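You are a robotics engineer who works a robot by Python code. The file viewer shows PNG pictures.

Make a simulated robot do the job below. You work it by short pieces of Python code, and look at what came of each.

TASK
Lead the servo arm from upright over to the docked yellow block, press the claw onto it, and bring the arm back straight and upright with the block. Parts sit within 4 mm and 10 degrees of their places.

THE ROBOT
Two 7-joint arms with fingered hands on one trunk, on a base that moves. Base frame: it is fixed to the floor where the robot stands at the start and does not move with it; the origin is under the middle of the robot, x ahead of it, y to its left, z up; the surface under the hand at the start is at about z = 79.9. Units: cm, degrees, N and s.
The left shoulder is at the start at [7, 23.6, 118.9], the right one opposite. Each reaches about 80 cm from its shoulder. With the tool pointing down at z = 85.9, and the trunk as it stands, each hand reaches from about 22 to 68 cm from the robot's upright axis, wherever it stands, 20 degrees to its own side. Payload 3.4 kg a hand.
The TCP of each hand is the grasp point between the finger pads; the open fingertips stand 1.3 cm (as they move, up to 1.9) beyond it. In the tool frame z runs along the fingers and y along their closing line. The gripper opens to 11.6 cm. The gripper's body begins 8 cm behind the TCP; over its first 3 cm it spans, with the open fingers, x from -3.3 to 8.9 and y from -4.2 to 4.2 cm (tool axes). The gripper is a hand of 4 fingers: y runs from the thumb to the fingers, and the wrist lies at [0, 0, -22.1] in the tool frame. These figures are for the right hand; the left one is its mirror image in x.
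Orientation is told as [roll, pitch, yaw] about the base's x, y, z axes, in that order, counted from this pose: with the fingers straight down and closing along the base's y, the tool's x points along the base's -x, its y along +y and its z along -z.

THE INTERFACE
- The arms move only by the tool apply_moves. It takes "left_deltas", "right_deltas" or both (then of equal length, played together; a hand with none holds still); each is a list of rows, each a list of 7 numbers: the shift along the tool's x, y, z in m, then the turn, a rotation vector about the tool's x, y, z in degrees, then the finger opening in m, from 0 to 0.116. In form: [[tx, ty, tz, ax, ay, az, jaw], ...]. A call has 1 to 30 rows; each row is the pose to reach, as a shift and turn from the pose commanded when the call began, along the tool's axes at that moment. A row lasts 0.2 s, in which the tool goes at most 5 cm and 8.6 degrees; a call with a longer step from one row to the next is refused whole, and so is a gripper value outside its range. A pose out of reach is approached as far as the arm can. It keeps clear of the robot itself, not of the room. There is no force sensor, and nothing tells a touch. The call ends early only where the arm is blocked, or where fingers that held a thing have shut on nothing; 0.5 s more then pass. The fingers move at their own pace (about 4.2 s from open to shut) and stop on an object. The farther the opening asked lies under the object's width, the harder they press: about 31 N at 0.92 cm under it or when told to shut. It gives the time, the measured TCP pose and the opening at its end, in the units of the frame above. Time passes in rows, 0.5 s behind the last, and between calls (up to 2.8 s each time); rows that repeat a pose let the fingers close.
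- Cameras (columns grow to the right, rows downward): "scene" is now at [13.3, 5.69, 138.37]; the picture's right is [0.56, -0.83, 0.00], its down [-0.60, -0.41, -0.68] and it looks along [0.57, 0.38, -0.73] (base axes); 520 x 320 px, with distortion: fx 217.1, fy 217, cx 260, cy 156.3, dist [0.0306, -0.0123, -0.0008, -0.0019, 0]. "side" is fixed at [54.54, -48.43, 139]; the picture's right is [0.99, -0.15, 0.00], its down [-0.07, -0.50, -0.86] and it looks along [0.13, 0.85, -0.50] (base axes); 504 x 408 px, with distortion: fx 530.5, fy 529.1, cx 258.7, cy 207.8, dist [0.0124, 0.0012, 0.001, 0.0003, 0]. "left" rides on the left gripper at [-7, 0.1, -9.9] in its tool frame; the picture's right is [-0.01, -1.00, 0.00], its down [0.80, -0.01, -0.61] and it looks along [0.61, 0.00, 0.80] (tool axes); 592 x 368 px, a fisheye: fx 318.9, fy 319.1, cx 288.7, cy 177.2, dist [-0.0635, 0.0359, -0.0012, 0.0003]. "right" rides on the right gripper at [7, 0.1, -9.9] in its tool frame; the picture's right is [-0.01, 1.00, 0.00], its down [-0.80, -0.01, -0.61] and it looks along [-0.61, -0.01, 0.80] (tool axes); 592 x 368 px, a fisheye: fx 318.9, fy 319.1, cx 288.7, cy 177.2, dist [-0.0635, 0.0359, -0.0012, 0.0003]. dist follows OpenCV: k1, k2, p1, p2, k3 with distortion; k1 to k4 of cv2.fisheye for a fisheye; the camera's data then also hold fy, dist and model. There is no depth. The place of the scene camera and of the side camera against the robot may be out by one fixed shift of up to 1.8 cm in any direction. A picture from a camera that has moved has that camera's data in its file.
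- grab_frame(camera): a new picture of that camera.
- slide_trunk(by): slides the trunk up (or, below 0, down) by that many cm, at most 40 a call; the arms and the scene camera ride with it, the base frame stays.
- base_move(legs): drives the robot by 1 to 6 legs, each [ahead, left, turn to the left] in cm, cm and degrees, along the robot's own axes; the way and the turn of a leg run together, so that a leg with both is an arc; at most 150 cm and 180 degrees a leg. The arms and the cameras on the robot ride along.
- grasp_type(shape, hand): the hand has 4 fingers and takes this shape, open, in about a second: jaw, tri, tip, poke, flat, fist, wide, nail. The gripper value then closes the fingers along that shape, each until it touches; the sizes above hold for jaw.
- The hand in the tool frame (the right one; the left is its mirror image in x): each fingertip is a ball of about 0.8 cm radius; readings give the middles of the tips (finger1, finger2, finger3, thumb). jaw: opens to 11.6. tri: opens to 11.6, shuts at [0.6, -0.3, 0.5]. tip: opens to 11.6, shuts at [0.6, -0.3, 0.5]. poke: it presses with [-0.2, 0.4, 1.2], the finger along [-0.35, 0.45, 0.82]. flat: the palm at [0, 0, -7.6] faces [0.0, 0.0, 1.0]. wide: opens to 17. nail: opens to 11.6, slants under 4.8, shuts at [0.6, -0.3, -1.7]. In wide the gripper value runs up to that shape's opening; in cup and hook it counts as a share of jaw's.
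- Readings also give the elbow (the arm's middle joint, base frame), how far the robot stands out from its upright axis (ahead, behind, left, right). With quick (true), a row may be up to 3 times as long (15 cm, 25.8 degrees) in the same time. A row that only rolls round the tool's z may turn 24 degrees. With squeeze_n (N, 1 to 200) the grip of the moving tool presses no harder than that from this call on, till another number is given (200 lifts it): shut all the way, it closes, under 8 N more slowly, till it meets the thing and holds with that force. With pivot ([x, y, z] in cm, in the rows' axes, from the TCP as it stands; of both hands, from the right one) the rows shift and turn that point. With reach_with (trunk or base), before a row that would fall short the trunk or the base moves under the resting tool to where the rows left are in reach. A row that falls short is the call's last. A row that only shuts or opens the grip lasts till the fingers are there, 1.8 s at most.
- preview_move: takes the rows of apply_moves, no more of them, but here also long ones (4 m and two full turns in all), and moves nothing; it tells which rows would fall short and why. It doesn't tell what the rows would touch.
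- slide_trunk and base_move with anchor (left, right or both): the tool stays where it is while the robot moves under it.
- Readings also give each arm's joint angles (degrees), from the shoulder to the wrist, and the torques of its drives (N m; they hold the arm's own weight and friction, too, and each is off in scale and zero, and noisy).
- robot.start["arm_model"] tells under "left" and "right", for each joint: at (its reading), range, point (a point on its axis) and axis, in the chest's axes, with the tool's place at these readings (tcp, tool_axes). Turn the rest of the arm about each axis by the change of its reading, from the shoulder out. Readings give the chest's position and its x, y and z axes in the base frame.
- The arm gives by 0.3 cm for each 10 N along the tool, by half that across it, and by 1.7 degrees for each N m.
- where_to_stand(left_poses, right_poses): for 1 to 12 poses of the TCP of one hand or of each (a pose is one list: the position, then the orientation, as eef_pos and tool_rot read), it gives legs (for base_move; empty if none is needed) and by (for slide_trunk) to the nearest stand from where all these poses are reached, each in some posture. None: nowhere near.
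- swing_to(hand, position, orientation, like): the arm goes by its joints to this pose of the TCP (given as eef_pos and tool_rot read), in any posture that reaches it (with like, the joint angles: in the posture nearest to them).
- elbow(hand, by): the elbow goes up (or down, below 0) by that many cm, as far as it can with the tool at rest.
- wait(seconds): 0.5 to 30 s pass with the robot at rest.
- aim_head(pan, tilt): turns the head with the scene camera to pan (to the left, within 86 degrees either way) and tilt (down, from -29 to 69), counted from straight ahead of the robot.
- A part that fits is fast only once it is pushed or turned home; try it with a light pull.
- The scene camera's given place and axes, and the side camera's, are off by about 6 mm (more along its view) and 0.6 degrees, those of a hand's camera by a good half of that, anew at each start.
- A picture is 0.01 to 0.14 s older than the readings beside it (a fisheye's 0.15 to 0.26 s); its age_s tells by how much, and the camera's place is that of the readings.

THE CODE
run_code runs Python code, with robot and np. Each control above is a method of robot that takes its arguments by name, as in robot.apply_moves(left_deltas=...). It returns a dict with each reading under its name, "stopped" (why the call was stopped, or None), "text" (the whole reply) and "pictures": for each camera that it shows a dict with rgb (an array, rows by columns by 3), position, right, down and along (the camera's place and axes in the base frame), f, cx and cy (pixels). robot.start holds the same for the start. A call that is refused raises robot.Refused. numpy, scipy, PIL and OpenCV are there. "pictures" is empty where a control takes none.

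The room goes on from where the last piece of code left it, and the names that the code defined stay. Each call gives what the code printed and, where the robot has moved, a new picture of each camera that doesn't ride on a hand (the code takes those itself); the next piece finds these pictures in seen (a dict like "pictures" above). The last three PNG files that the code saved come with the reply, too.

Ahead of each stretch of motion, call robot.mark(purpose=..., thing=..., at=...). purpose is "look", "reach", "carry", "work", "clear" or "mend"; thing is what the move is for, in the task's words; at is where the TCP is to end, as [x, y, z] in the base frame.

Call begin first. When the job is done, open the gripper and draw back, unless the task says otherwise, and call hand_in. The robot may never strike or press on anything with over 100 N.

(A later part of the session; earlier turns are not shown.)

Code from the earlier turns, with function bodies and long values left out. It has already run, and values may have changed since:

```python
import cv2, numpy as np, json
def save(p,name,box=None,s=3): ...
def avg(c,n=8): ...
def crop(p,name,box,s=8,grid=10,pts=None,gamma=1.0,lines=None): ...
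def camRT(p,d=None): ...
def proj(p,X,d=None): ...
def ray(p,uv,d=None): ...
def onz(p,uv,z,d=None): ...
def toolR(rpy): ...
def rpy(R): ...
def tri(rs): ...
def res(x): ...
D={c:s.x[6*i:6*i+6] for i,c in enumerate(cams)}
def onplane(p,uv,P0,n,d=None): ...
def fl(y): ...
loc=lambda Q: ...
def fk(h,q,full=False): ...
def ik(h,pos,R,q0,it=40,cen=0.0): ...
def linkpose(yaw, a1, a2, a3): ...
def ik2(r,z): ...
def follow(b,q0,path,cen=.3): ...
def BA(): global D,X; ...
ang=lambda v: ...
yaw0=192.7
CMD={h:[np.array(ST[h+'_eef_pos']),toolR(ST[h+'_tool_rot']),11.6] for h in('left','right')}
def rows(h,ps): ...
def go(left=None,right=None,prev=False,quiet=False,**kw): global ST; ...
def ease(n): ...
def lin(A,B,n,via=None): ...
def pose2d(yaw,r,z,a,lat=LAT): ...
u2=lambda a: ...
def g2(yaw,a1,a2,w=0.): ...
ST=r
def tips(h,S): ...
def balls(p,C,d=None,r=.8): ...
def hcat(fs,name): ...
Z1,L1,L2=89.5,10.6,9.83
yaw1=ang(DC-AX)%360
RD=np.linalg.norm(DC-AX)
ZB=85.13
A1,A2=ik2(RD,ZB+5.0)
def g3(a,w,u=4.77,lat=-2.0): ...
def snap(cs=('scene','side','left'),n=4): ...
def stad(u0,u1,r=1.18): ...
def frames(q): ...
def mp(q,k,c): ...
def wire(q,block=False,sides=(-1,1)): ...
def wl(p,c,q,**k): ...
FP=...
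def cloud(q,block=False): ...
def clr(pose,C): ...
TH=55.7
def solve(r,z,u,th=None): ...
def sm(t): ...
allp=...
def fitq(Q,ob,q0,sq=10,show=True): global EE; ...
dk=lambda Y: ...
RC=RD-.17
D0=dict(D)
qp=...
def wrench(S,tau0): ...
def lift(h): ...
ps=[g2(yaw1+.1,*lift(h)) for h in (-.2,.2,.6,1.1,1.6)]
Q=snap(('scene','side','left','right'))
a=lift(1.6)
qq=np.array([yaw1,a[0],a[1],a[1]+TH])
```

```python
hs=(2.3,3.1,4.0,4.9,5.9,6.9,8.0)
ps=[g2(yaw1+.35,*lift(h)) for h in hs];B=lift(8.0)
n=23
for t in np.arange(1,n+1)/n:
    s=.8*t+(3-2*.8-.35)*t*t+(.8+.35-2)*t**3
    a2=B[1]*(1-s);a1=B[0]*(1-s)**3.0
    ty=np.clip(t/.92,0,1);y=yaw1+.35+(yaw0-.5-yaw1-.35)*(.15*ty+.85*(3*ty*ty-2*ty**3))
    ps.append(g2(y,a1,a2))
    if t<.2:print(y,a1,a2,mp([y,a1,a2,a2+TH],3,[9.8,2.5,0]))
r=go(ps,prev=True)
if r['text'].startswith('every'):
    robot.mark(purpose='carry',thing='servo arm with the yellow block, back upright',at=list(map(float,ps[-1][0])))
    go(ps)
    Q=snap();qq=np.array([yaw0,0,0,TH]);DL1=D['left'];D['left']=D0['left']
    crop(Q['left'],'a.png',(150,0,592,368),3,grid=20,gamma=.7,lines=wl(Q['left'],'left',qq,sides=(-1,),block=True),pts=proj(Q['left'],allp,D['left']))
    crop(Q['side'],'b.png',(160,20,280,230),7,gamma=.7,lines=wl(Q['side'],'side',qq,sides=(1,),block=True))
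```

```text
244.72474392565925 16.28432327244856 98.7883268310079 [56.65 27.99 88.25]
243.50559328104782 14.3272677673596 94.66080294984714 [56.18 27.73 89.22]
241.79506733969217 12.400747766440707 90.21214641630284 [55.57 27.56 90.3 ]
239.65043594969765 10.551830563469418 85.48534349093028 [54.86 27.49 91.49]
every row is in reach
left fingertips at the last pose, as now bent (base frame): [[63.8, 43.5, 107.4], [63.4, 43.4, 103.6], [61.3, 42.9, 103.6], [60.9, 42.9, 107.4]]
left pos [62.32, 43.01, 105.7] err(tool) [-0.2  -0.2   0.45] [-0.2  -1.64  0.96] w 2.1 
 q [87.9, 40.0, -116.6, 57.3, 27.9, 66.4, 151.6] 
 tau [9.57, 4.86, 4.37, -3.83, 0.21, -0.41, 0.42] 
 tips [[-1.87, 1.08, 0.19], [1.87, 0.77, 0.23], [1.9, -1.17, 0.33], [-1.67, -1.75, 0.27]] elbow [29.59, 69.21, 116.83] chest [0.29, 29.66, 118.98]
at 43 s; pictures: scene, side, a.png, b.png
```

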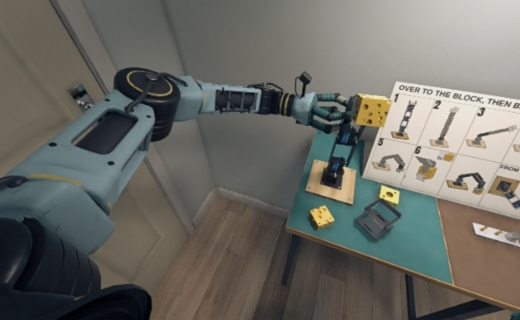

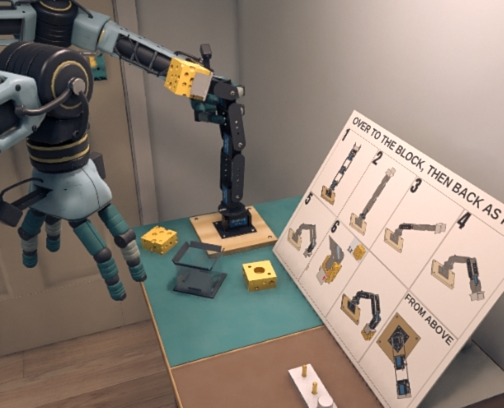

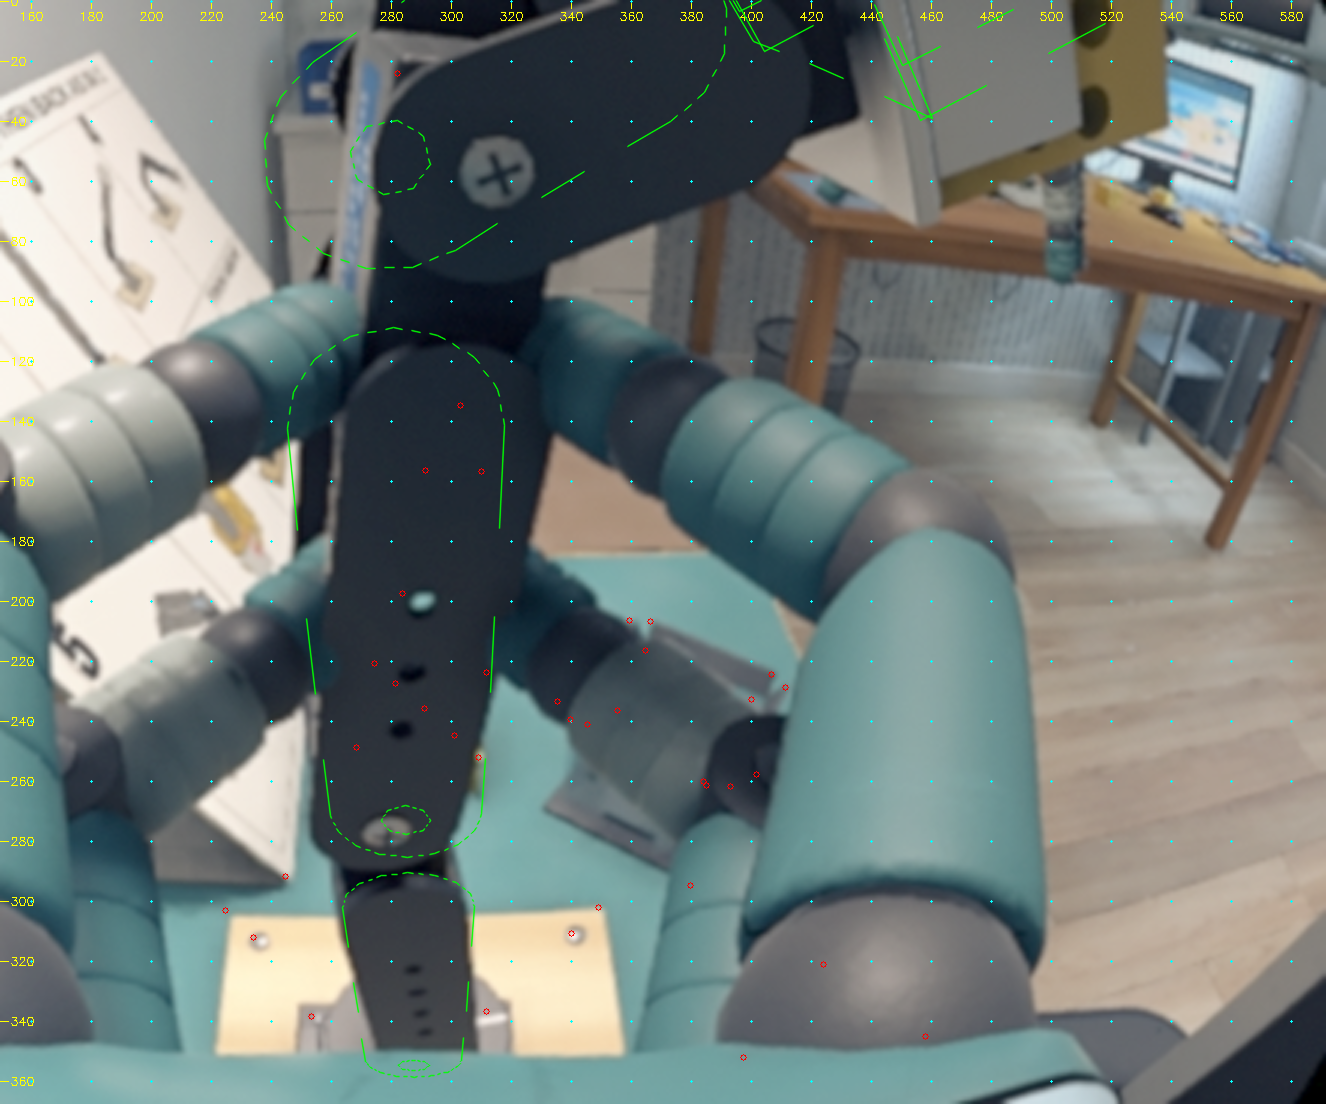

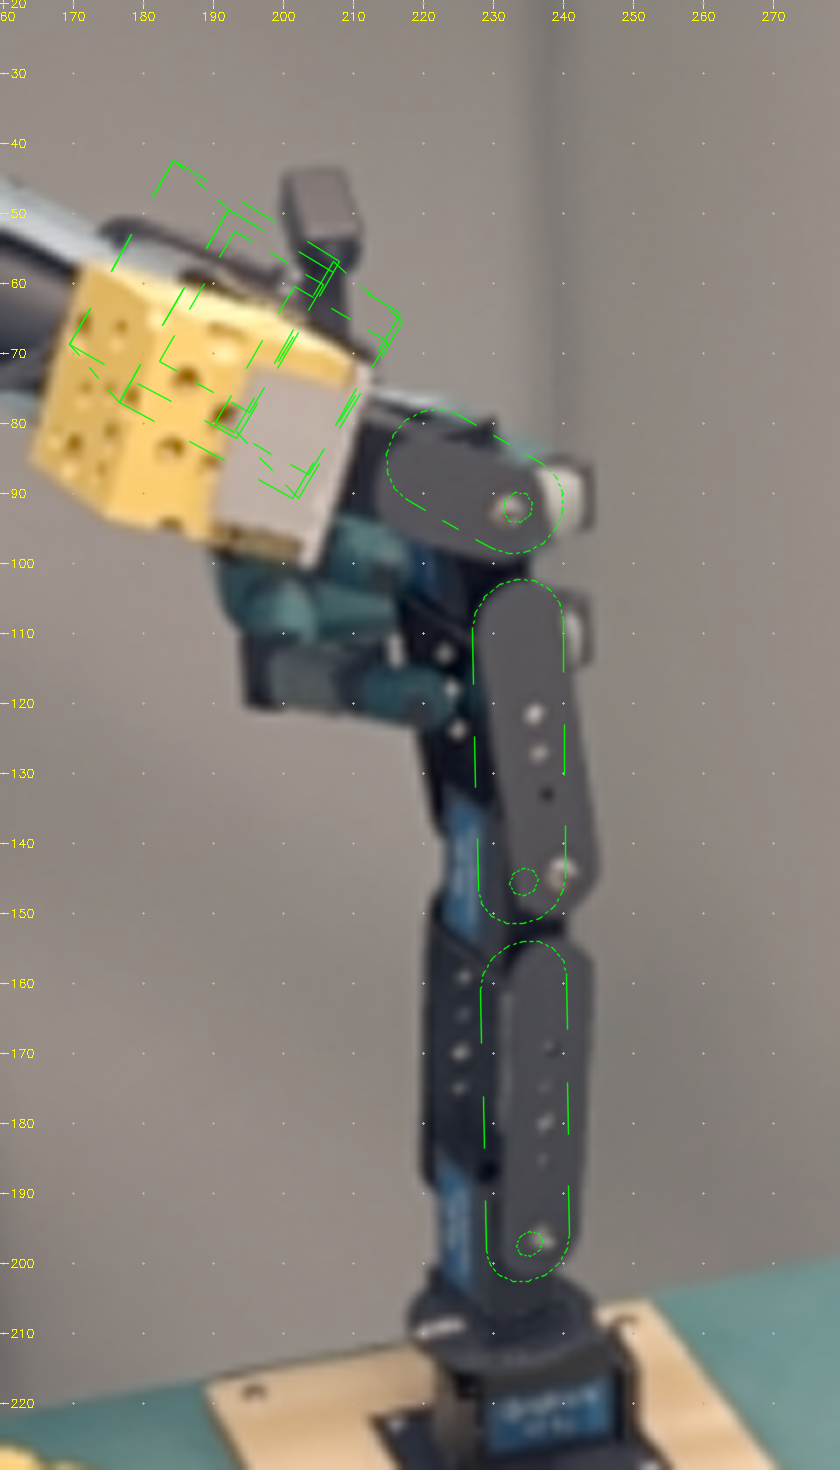

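```python
qh=fitq(Q,{'left':dict(j3L=(315.5,57),j2L=(278.5,276.7),pLf=(463,73),s2=(341.3,311.3),s3=(236,313.3),W3=(226.3,305),W2=(350.5,302.5),G1=(246.5,293)),
'side':dict(j3R=(232.6,92.3),j2R=(239.8,144.2),j1R=(237,196.7),tRb=(195.5,72),tRf=(189.5,93.5))},np.array([200,-3,8,64.]))
def rel(q,S):
    o,M=frames(q)[1];print('TCP in link2 (u,front,lat)',M@(np.array(S['left_eef_pos'])-o),'tips',(tips('left',S)-o)@M.T)
rel(qh,ST)
```

```text
q [201.76  -3.97   8.04  68.81] +- [0.72 0.46 0.49 0.46] cost 2.5 [[ 0.04 -0.02 -0.04  0.2  -0.14  0.49]
 [ 0.02  0.02  0.   -0.    0.    0.  ]]
left {'j3L': (-0.6, -0.2), 'j2L': (0.6, -0.7), 'pLf': (0.8, 0.6), 's2': (-0.0, 0.1), 's3': (-0.3, 0.0), 'W3': (-0.1, -0.4), 'W2': (-0.1, -0.0), 'G1': (-0.4, 0.2)}
side {'j3R': (-0.3, 0.5), 'j2R': (0.3, 0.1), 'j1R': (0.2, -0.1), 'tRb': (0.3, -0.1), 'tRf': (-0.0, 0.1)}
TCP in link2 (u,front,lat) [ 5.66 -0.17 -1.86] tips [[ 7.39 -1.43 -1.56]
 [ 3.72 -0.65 -1.45]
 [ 3.93  1.27 -1.67]
 [ 7.54  1.37 -1.93]]
at 43 s; pictures: none, as the robot has not moved
```

```python
T=(pose2d(yaw0,-.3,Z1+L1+5.55,0,-2.2)[0],pose2d(yaw0-9.6,0,0,-8)[1],0)
ps=lin(CMD['left'],T,6)
r=go(ps,prev=True)
if r['text'].startswith('every'):
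    robot.mark(purpose='work',thing='servo arm, straight and upright',at=list(map(float,T[0])))
    go(ps)
    Q=snap();qq=np.array([yaw0,0,0,60.8])
    crop(Q['left'],'a.png',(150,0,592,368),3,grid=20,gamma=.7,lines=wl(Q['left'],'left',qq,sides=(-1,),block=True),pts=proj(Q['left'],allp,D['left']))
    crop(Q['side'],'b.png',(160,20,280,230),7,gamma=.7,lines=wl(Q['side'],'side',qq,sides=(1,),block=True))
```

```text
every row is in reach
left fingertips at the last pose, as now bent (base frame): [[64.1, 43.3, 107.4], [63.3, 43.3, 103.7], [61.3, 43.1, 103.9], [61.2, 43.1, 107.6]]
left pos [62.97, 43.22, 105.68] err(tool) [-0.06  0.23  0.25] [-0.57 -1.82  1.44] w 2.06 
 q [83.5, 26.9, -117.3, 31.6, 27.2, 85.5, 165.8] 
 tau [10.95, 3.38, 2.84, -1.79, -0.42, 1.57, 0.72] 
 tips [[-1.87, 1.08, 0.19], [1.88, 0.95, 0.23], [1.83, -1.12, 0.32], [-1.85, -1.78, 0.31]] elbow [32.25, 63.72, 114.67] chest [0.51, 29.65, 119.05]
at 45 s; pictures: scene, side, a.png, b.png
```

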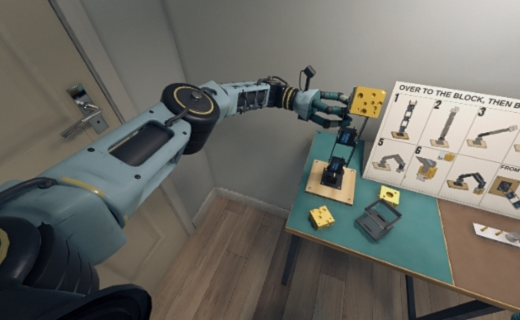

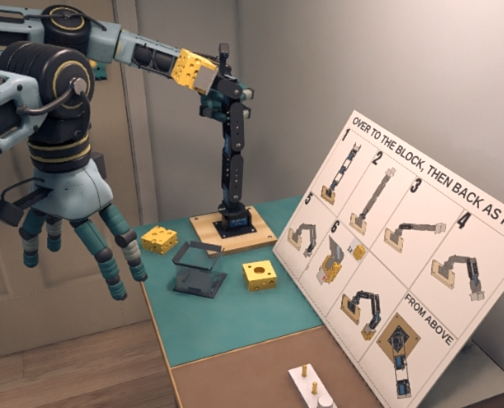

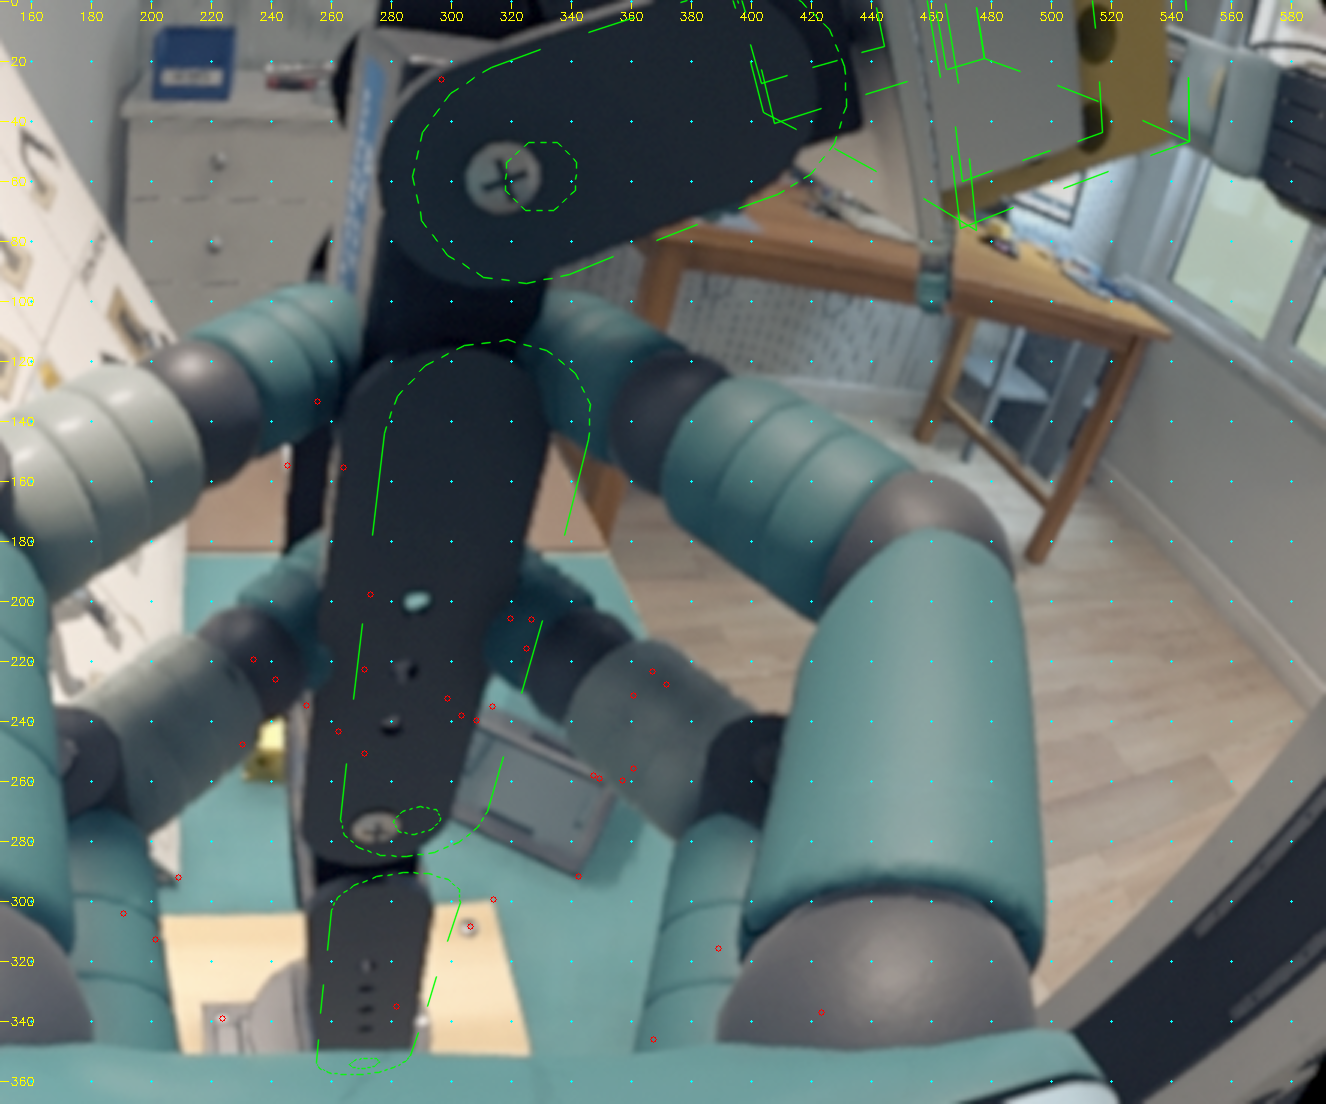

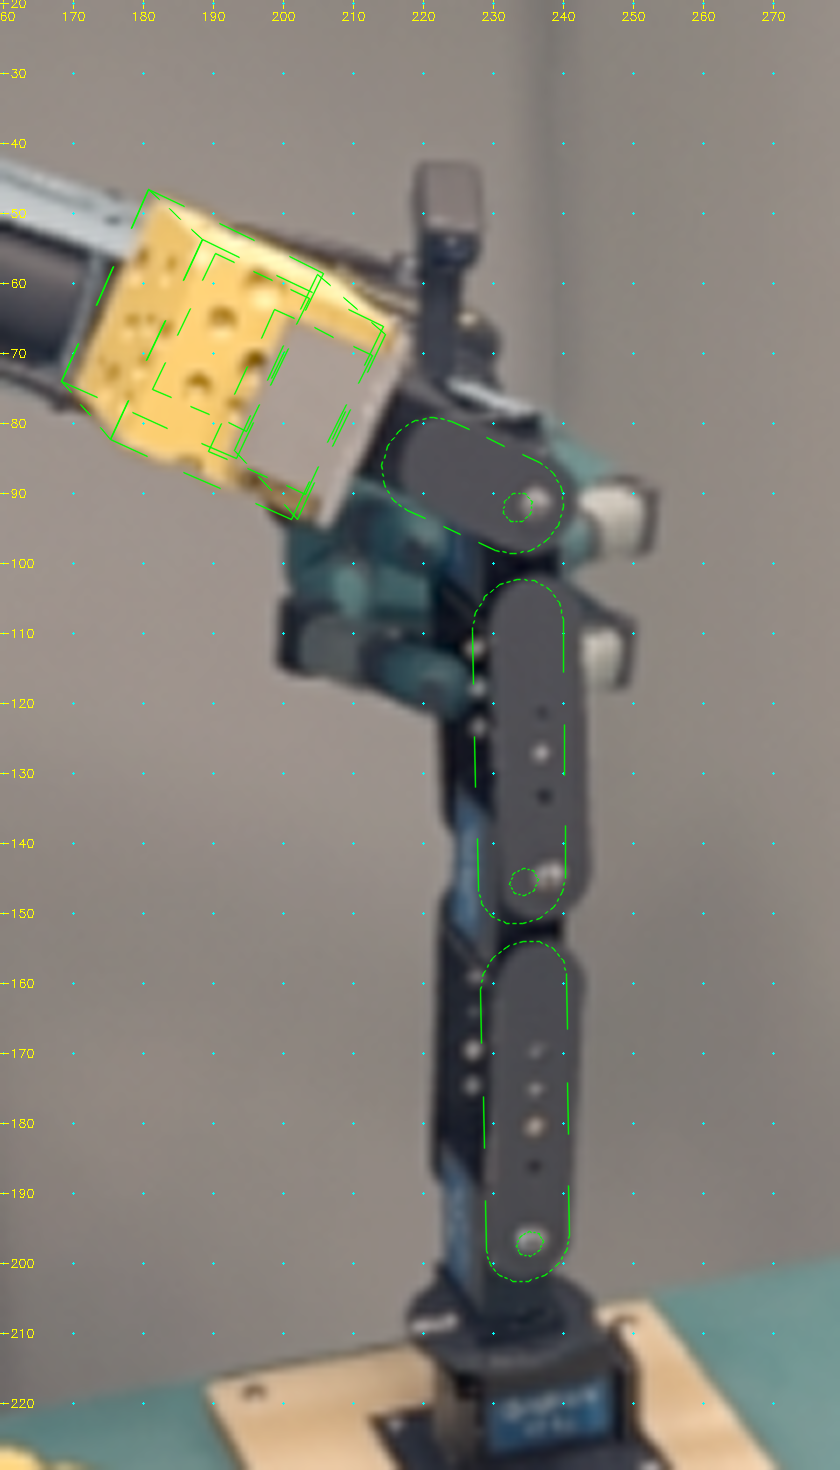

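```python
qh=fitq(Q,{'left':dict(j3L=(317.5,59),j2L=(275,275.7),pLf=(463.5,79),s2=(305.8,308.7),W2=(314,300),G1=(209.7,294),D4=(342,292.5)),
'side':dict(j3R=(236,91.4),j2R=(238,144.9),j1R=(235.3,196.9),tRb=(201.5,64.5),tRf=(193,85))},np.array([192.7,-3,1,62.]))
rel(qh,ST)
```

```text
q [194.27  -3.7    1.27  62.16] +- [0.83 0.45 0.49 0.45] cost 2.2 [[-0.01 -0.02 -0.02  0.16  0.05 -0.01]
 [ 0.01  0.02  0.   -0.    0.   -0.  ]]
left {'j3L': (-0.5, 0.7), 'j2L': (0.6, -0.2), 'pLf': (0.5, -0.6), 's2': (0.2, 0.5), 'W2': (-0.1, 0.3), 'G1': (-0.8, -1.2), 'D4': (0.1, -0.0)}
side {'j3R': (0.4, 0.2), 'j2R': (0.3, -0.0), 'j1R': (0.2, 0.1), 'tRb': (-0.0, 0.1), 'tRf': (-0.5, 0.1)}
TCP in link2 (u,front,lat) [ 5.6   0.01 -1.9 ] tips [[ 7.31 -1.27 -1.54]
 [ 3.62 -0.61 -1.49]
 [ 3.96  1.42 -1.78]
 [ 7.69  1.54 -1.94]]
at 45 s; pictures: none, as the robot has not moved
```

```python
T=(pose2d(yaw0,.42,Z1+L1+5.6,0,-2.15)[0],pose2d(yaw0-9.6,0,0,-10.5)[1],0)
ps=lin(CMD['left'],T,3)
r=go(ps,prev=True)
if r['text'].startswith('every'):
    robot.mark(purpose='work',thing='servo arm, straight and upright',at=list(map(float,T[0])))
    go(ps)
    Q=snap();qq=np.array([yaw0,0,0,60.8])
    crop(Q['left'],'a.png',(150,0,592,368),3,grid=20,gamma=.7,lines=wl(Q['left'],'left',qq,sides=(-1,),block=True),pts=proj(Q['left'],allp,D['left']))
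    crop(Q['side'],'b.png',(160,20,280,230),7,gamma=.7,lines=wl(Q['side'],'side',qq,sides=(1,),block=True))
```

```text
every row is in reach
left fingertips at the last pose, as now bent (base frame): [[63.5, 43.1, 107.4], [62.6, 43.0, 103.7], [60.6, 42.9, 104.0], [60.6, 42.9, 107.8]]
left pos [62.64, 43.12, 105.72] err(tool) [-0.13  0.59  0.16] [-0.58 -1.37  2.1 ] w 2.11 
 q [85.6, 30.4, -117.9, 38.8, 26.5, 82.2, 166.2] 
 tau [9.95, 1.97, 3.03, 0.53, -0.73, 2.91, 1.02] 
 tips [[-1.97, 1.15, 0.22], [1.86, 1.06, 0.32], [1.92, -0.91, 0.3], [-1.65, -1.73, 0.28]] elbow [31.69, 65.24, 115.76] chest [0.69, 29.74, 118.94]
at 46 s; pictures: scene, side, a.png, b.png
```

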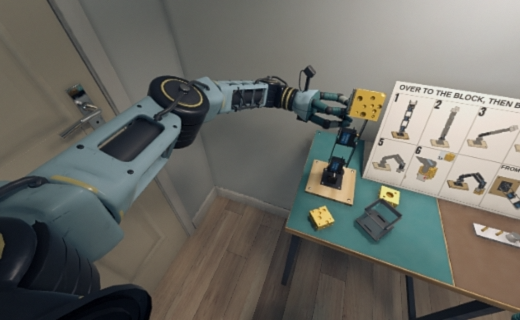

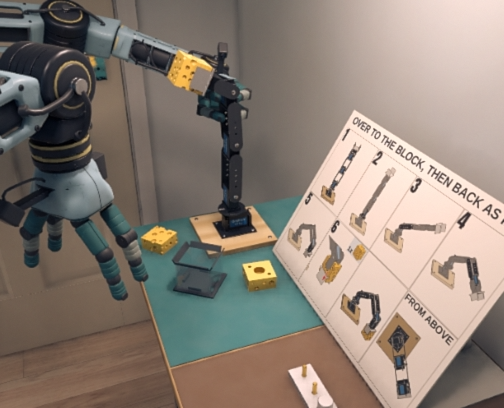

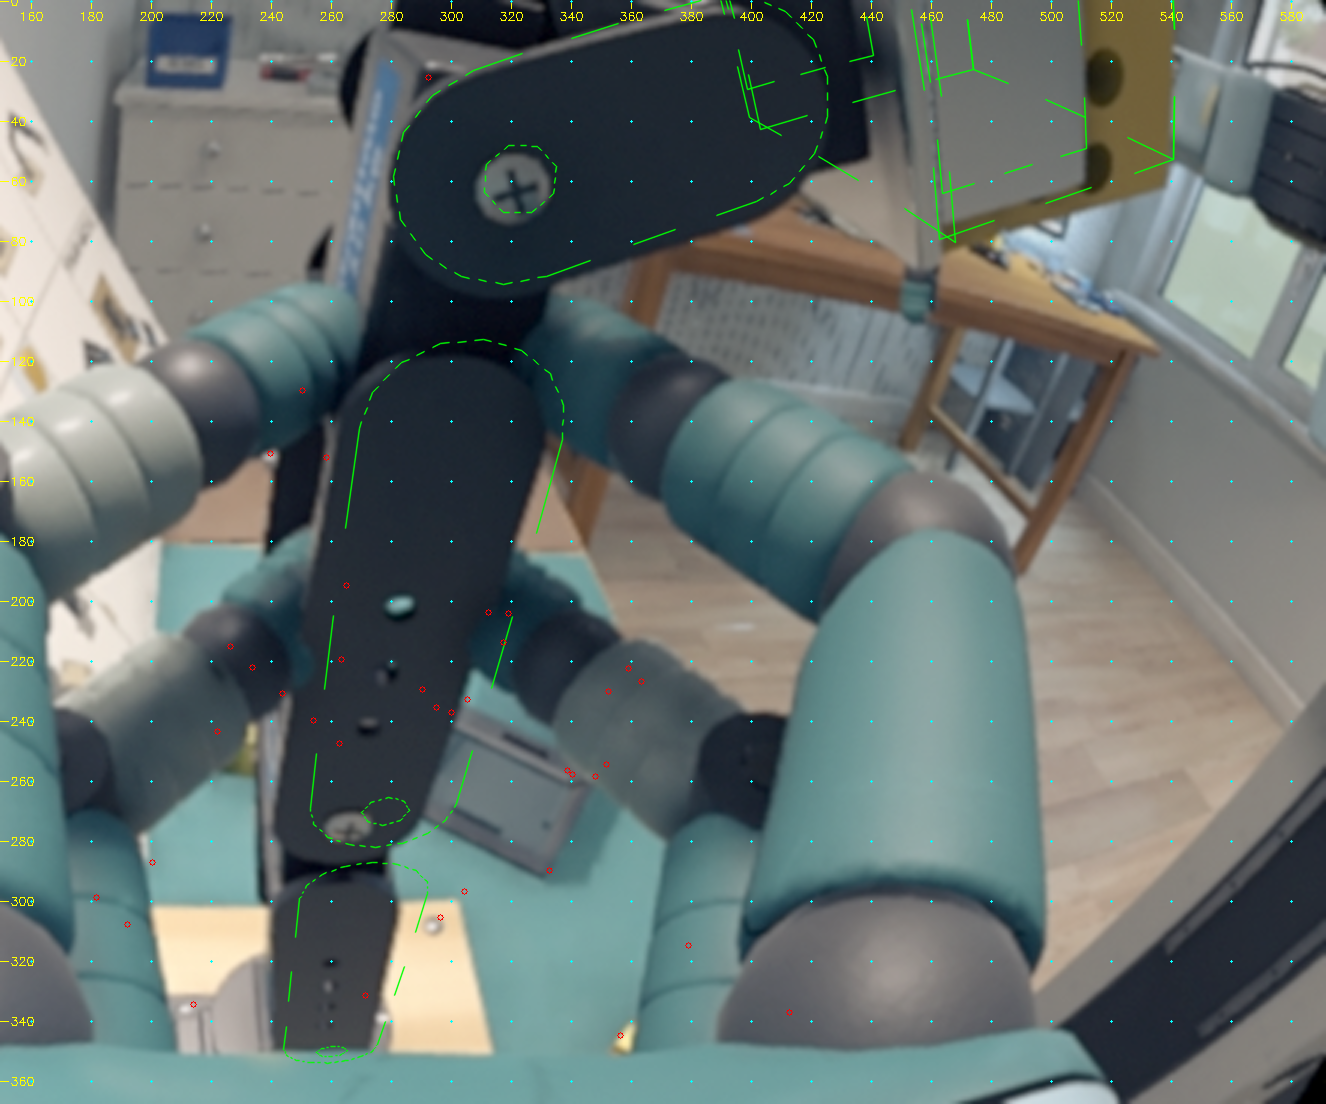

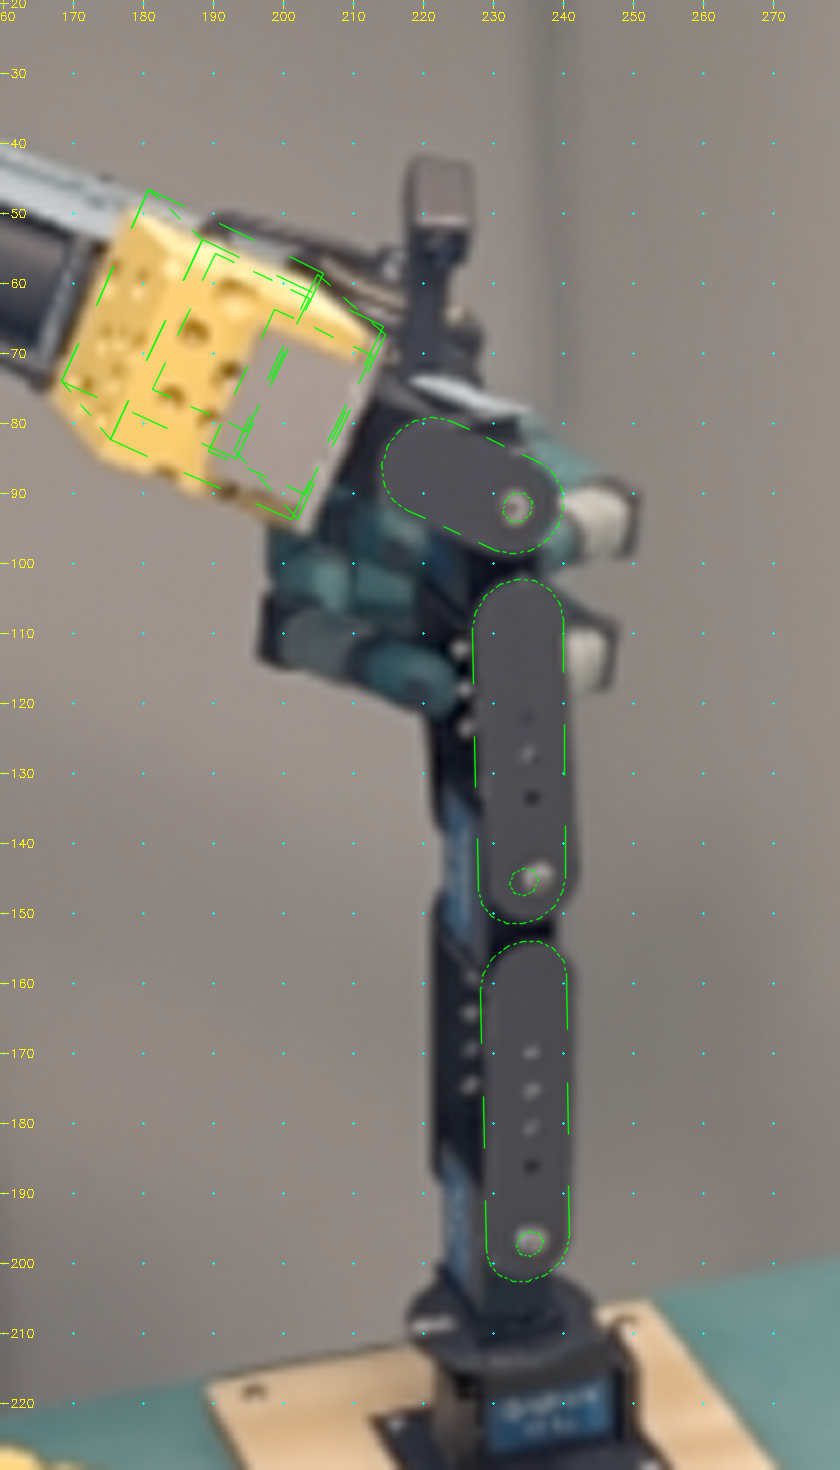

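```python
qh=fitq(Q,{'left':dict(j3L=(321,62.5),j2L=(265.7,275.3),pLf=(462,88.5),s2=(293.7,308.3),W2=(302.5,299.7),D4=(330.5,292.3)),
'side':dict(j3R=(233.1,92),j2R=(236.3,145),j1R=(235.3,196.9),tRb=(197.7,66),tRf=(189.3,86.3))},np.array([192.7,-3,1,62.]),show=False)
T=(pose2d(yaw0,-.2,Z1+L1+5.6,0,-2.15)[0],pose2d(yaw0-9.6,0,0,-12.5)[1],0)
ps=lin(CMD['left'],T,3)
r=go(ps,prev=True)
if r['text'].startswith('every'):
    robot.mark(purpose='work',thing='servo arm, straight and upright',at=list(map(float,T[0])))
    go(ps)
    Q=snap();qq=np.array([yaw0,0,0,60.8])
    crop(Q['left'],'a.png',(150,0,592,368),3,grid=20,gamma=.7,lines=wl(Q['left'],'left',qq,sides=(-1,),block=True),pts=proj(Q['left'],allp,D['left']))
    crop(Q['side'],'b.png',(160,20,280,230),7,gamma=.7)
```

```text
q [194.1   -2.17   2.65  63.44] +- [0.86 0.51 0.51 0.46] cost 2.4 [[ 0.16 -0.06  0.1   0.36  0.22  0.01]
 [ 0.02  0.01 -0.   -0.    0.    0.  ]]
every row is in reach
left fingertips at the last pose, as now bent (base frame): [[64.2, 43.2, 107.3], [63.3, 43.1, 103.6], [61.4, 43.0, 104.0], [61.3, 43.0, 107.7]]
left pos [62.89, 43.08, 105.72] err(tool) [-0.07  0.23  0.31] [-0.11 -1.78  1.44] w 2.11 
 q [83.9, 27.5, -117.6, 32.8, 27.2, 85.1, 169.9] 
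 tau [10.48, 4.53, 3.24, -1.92, -0.34, 1.47, 0.85] 
 tips [[-1.97, 1.15, 0.22], [1.86, 1.06, 0.32], [1.92, -0.91, 0.3], [-1.82, -1.72, 0.16]] elbow [32.06, 63.93, 115.0] chest [0.58, 29.67, 118.95]
at 48 s; pictures: scene, side, a.png, b.png
```

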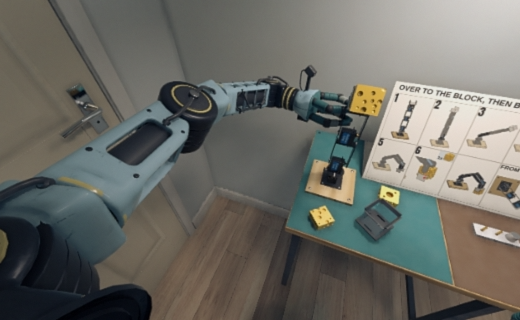

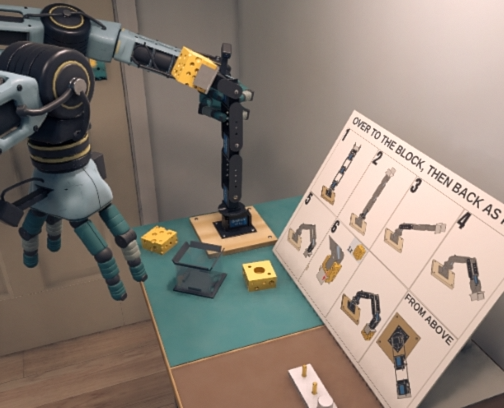

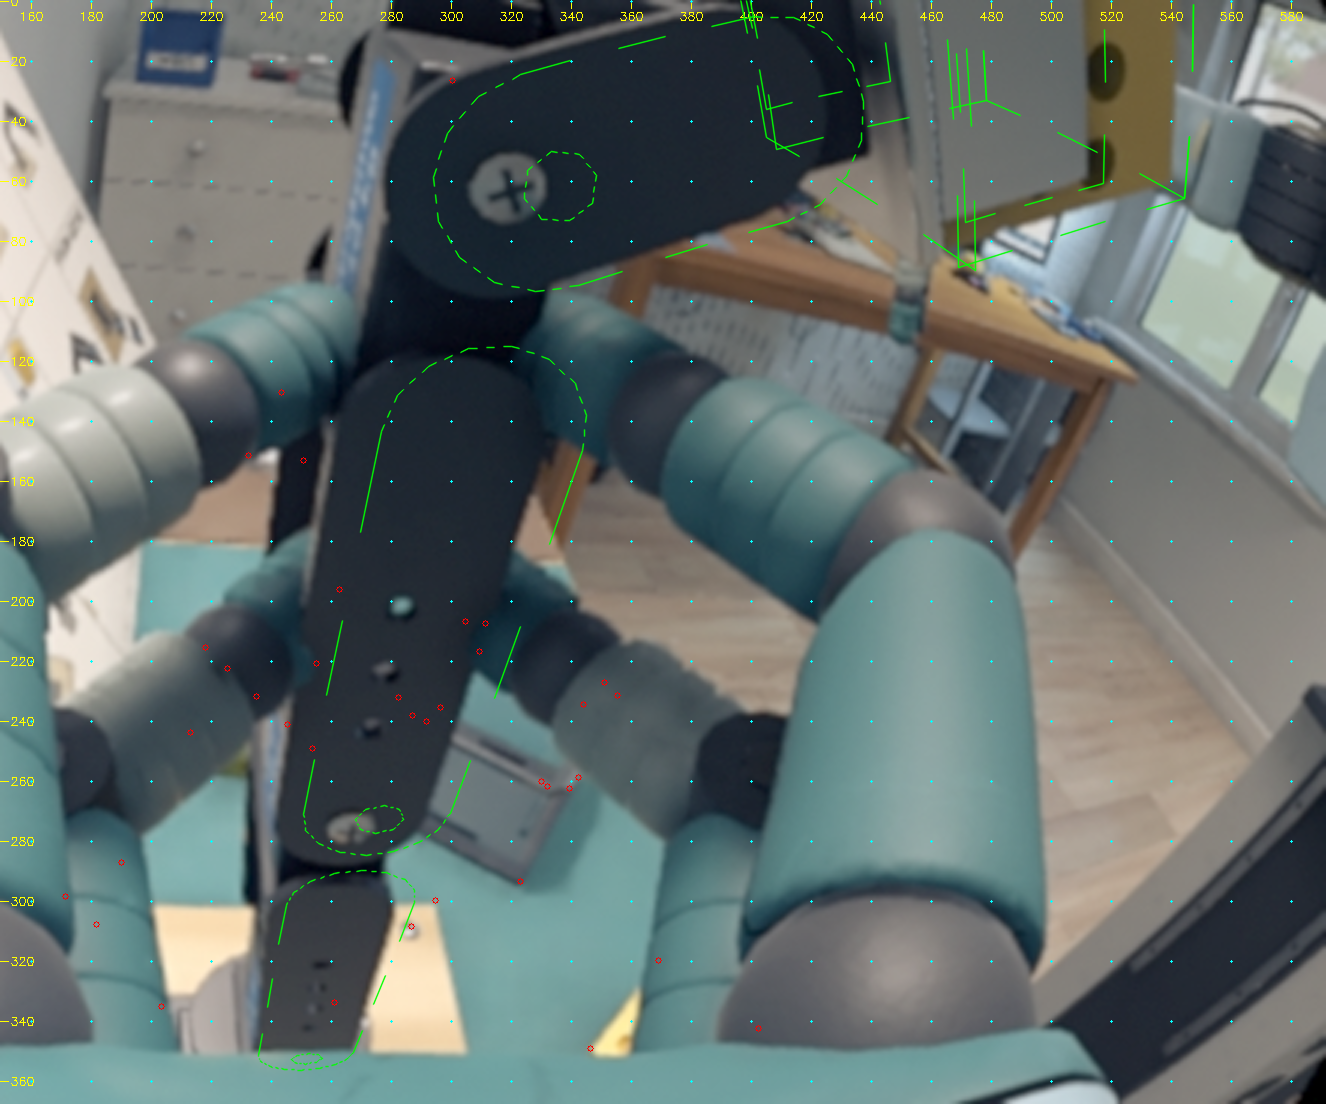

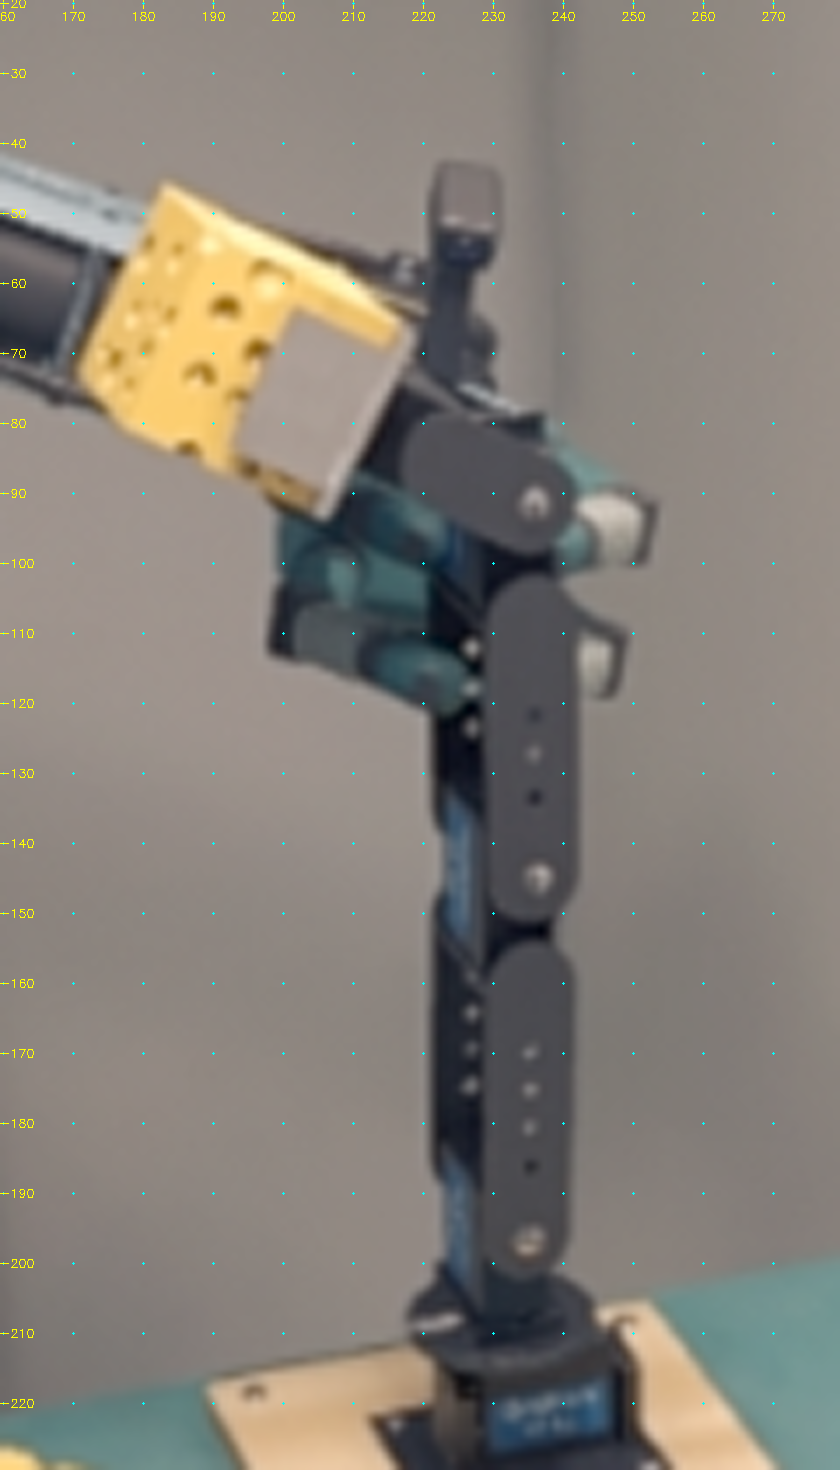

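```python
qh=fitq(Q,{'left':dict(j3L=(319,62.3),j2L=(266.7,276),pLf=(462.3,87),s2=(286,310),W2=(294.3,301.5),D4=(323,294.5)),
'side':dict(j3R=(235.9,91.4),j2R=(236.4,145),j1R=(235.2,196.8),tRb=(202,63.3),tRf=(192.7,83.5))},np.array([192.7,-3,1,62.]),show=False)
gp=lambda fr,ro:(pose2d(yaw0,fr,Z1+L1+5.6,0,-2.15)[0],pose2d(yaw0-9.6,0,0,ro)[1],0)
ps=[gp(-.36,-12.8),gp(-.36,-12.8),gp(0,-12.3),gp(.35,-11.9),gp(.55,-11.6)]
r=go(ps,prev=True)
if r['text'].startswith('every'):
    robot.mark(purpose='work',thing='servo arm, straight and upright',at=list(map(float,ps[-1][0])))
    go(ps)
    Q=snap();qq=np.array([yaw0,0,0,60.8])
    crop(Q['left'],'a.png',(150,0,592,368),3,grid=20,gamma=.7,lines=wl(Q['left'],'left',qq,sides=(-1,),block=True),pts=proj(Q['left'],allp,D['left']))
    crop(Q['side'],'b.png',(160,20,280,230),7,gamma=.7)
```

```text
q [193.85  -2.09  -0.43  60.51] +- [0.85 0.45 0.45 0.44] cost 1.6 [[ 0.12 -0.06 -0.01  0.22 -0.    0.24]
 [ 0.02  0.02  0.   -0.    0.    0.  ]]
every row is in reach
left fingertips at the last pose, as now bent (base frame): [[63.5, 43.1, 107.3], [62.6, 42.9, 103.6], [60.7, 42.8, 104.0], [60.6, 42.9, 107.8]]
left pos [62.46, 42.96, 105.66] err(tool) [-0.07  0.54  0.29] [-0.32 -1.73  1.64] w 2.16 
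 q [85.5, 30.8, -117.6, 39.8, 26.5, 81.9, 167.4] 
 tau [10.15, 2.42, 3.08, 0.21, -0.78, 2.6, 0.97] 
 tips [[-1.97, 1.15, 0.22], [1.93, 1.09, 0.43], [1.86, -0.75, 0.26], [-1.96, -1.69, 0.2]] elbow [31.77, 65.25, 115.63] chest [0.61, 29.79, 118.95]
at 49 s; pictures: scene, side, a.png, b.png
```

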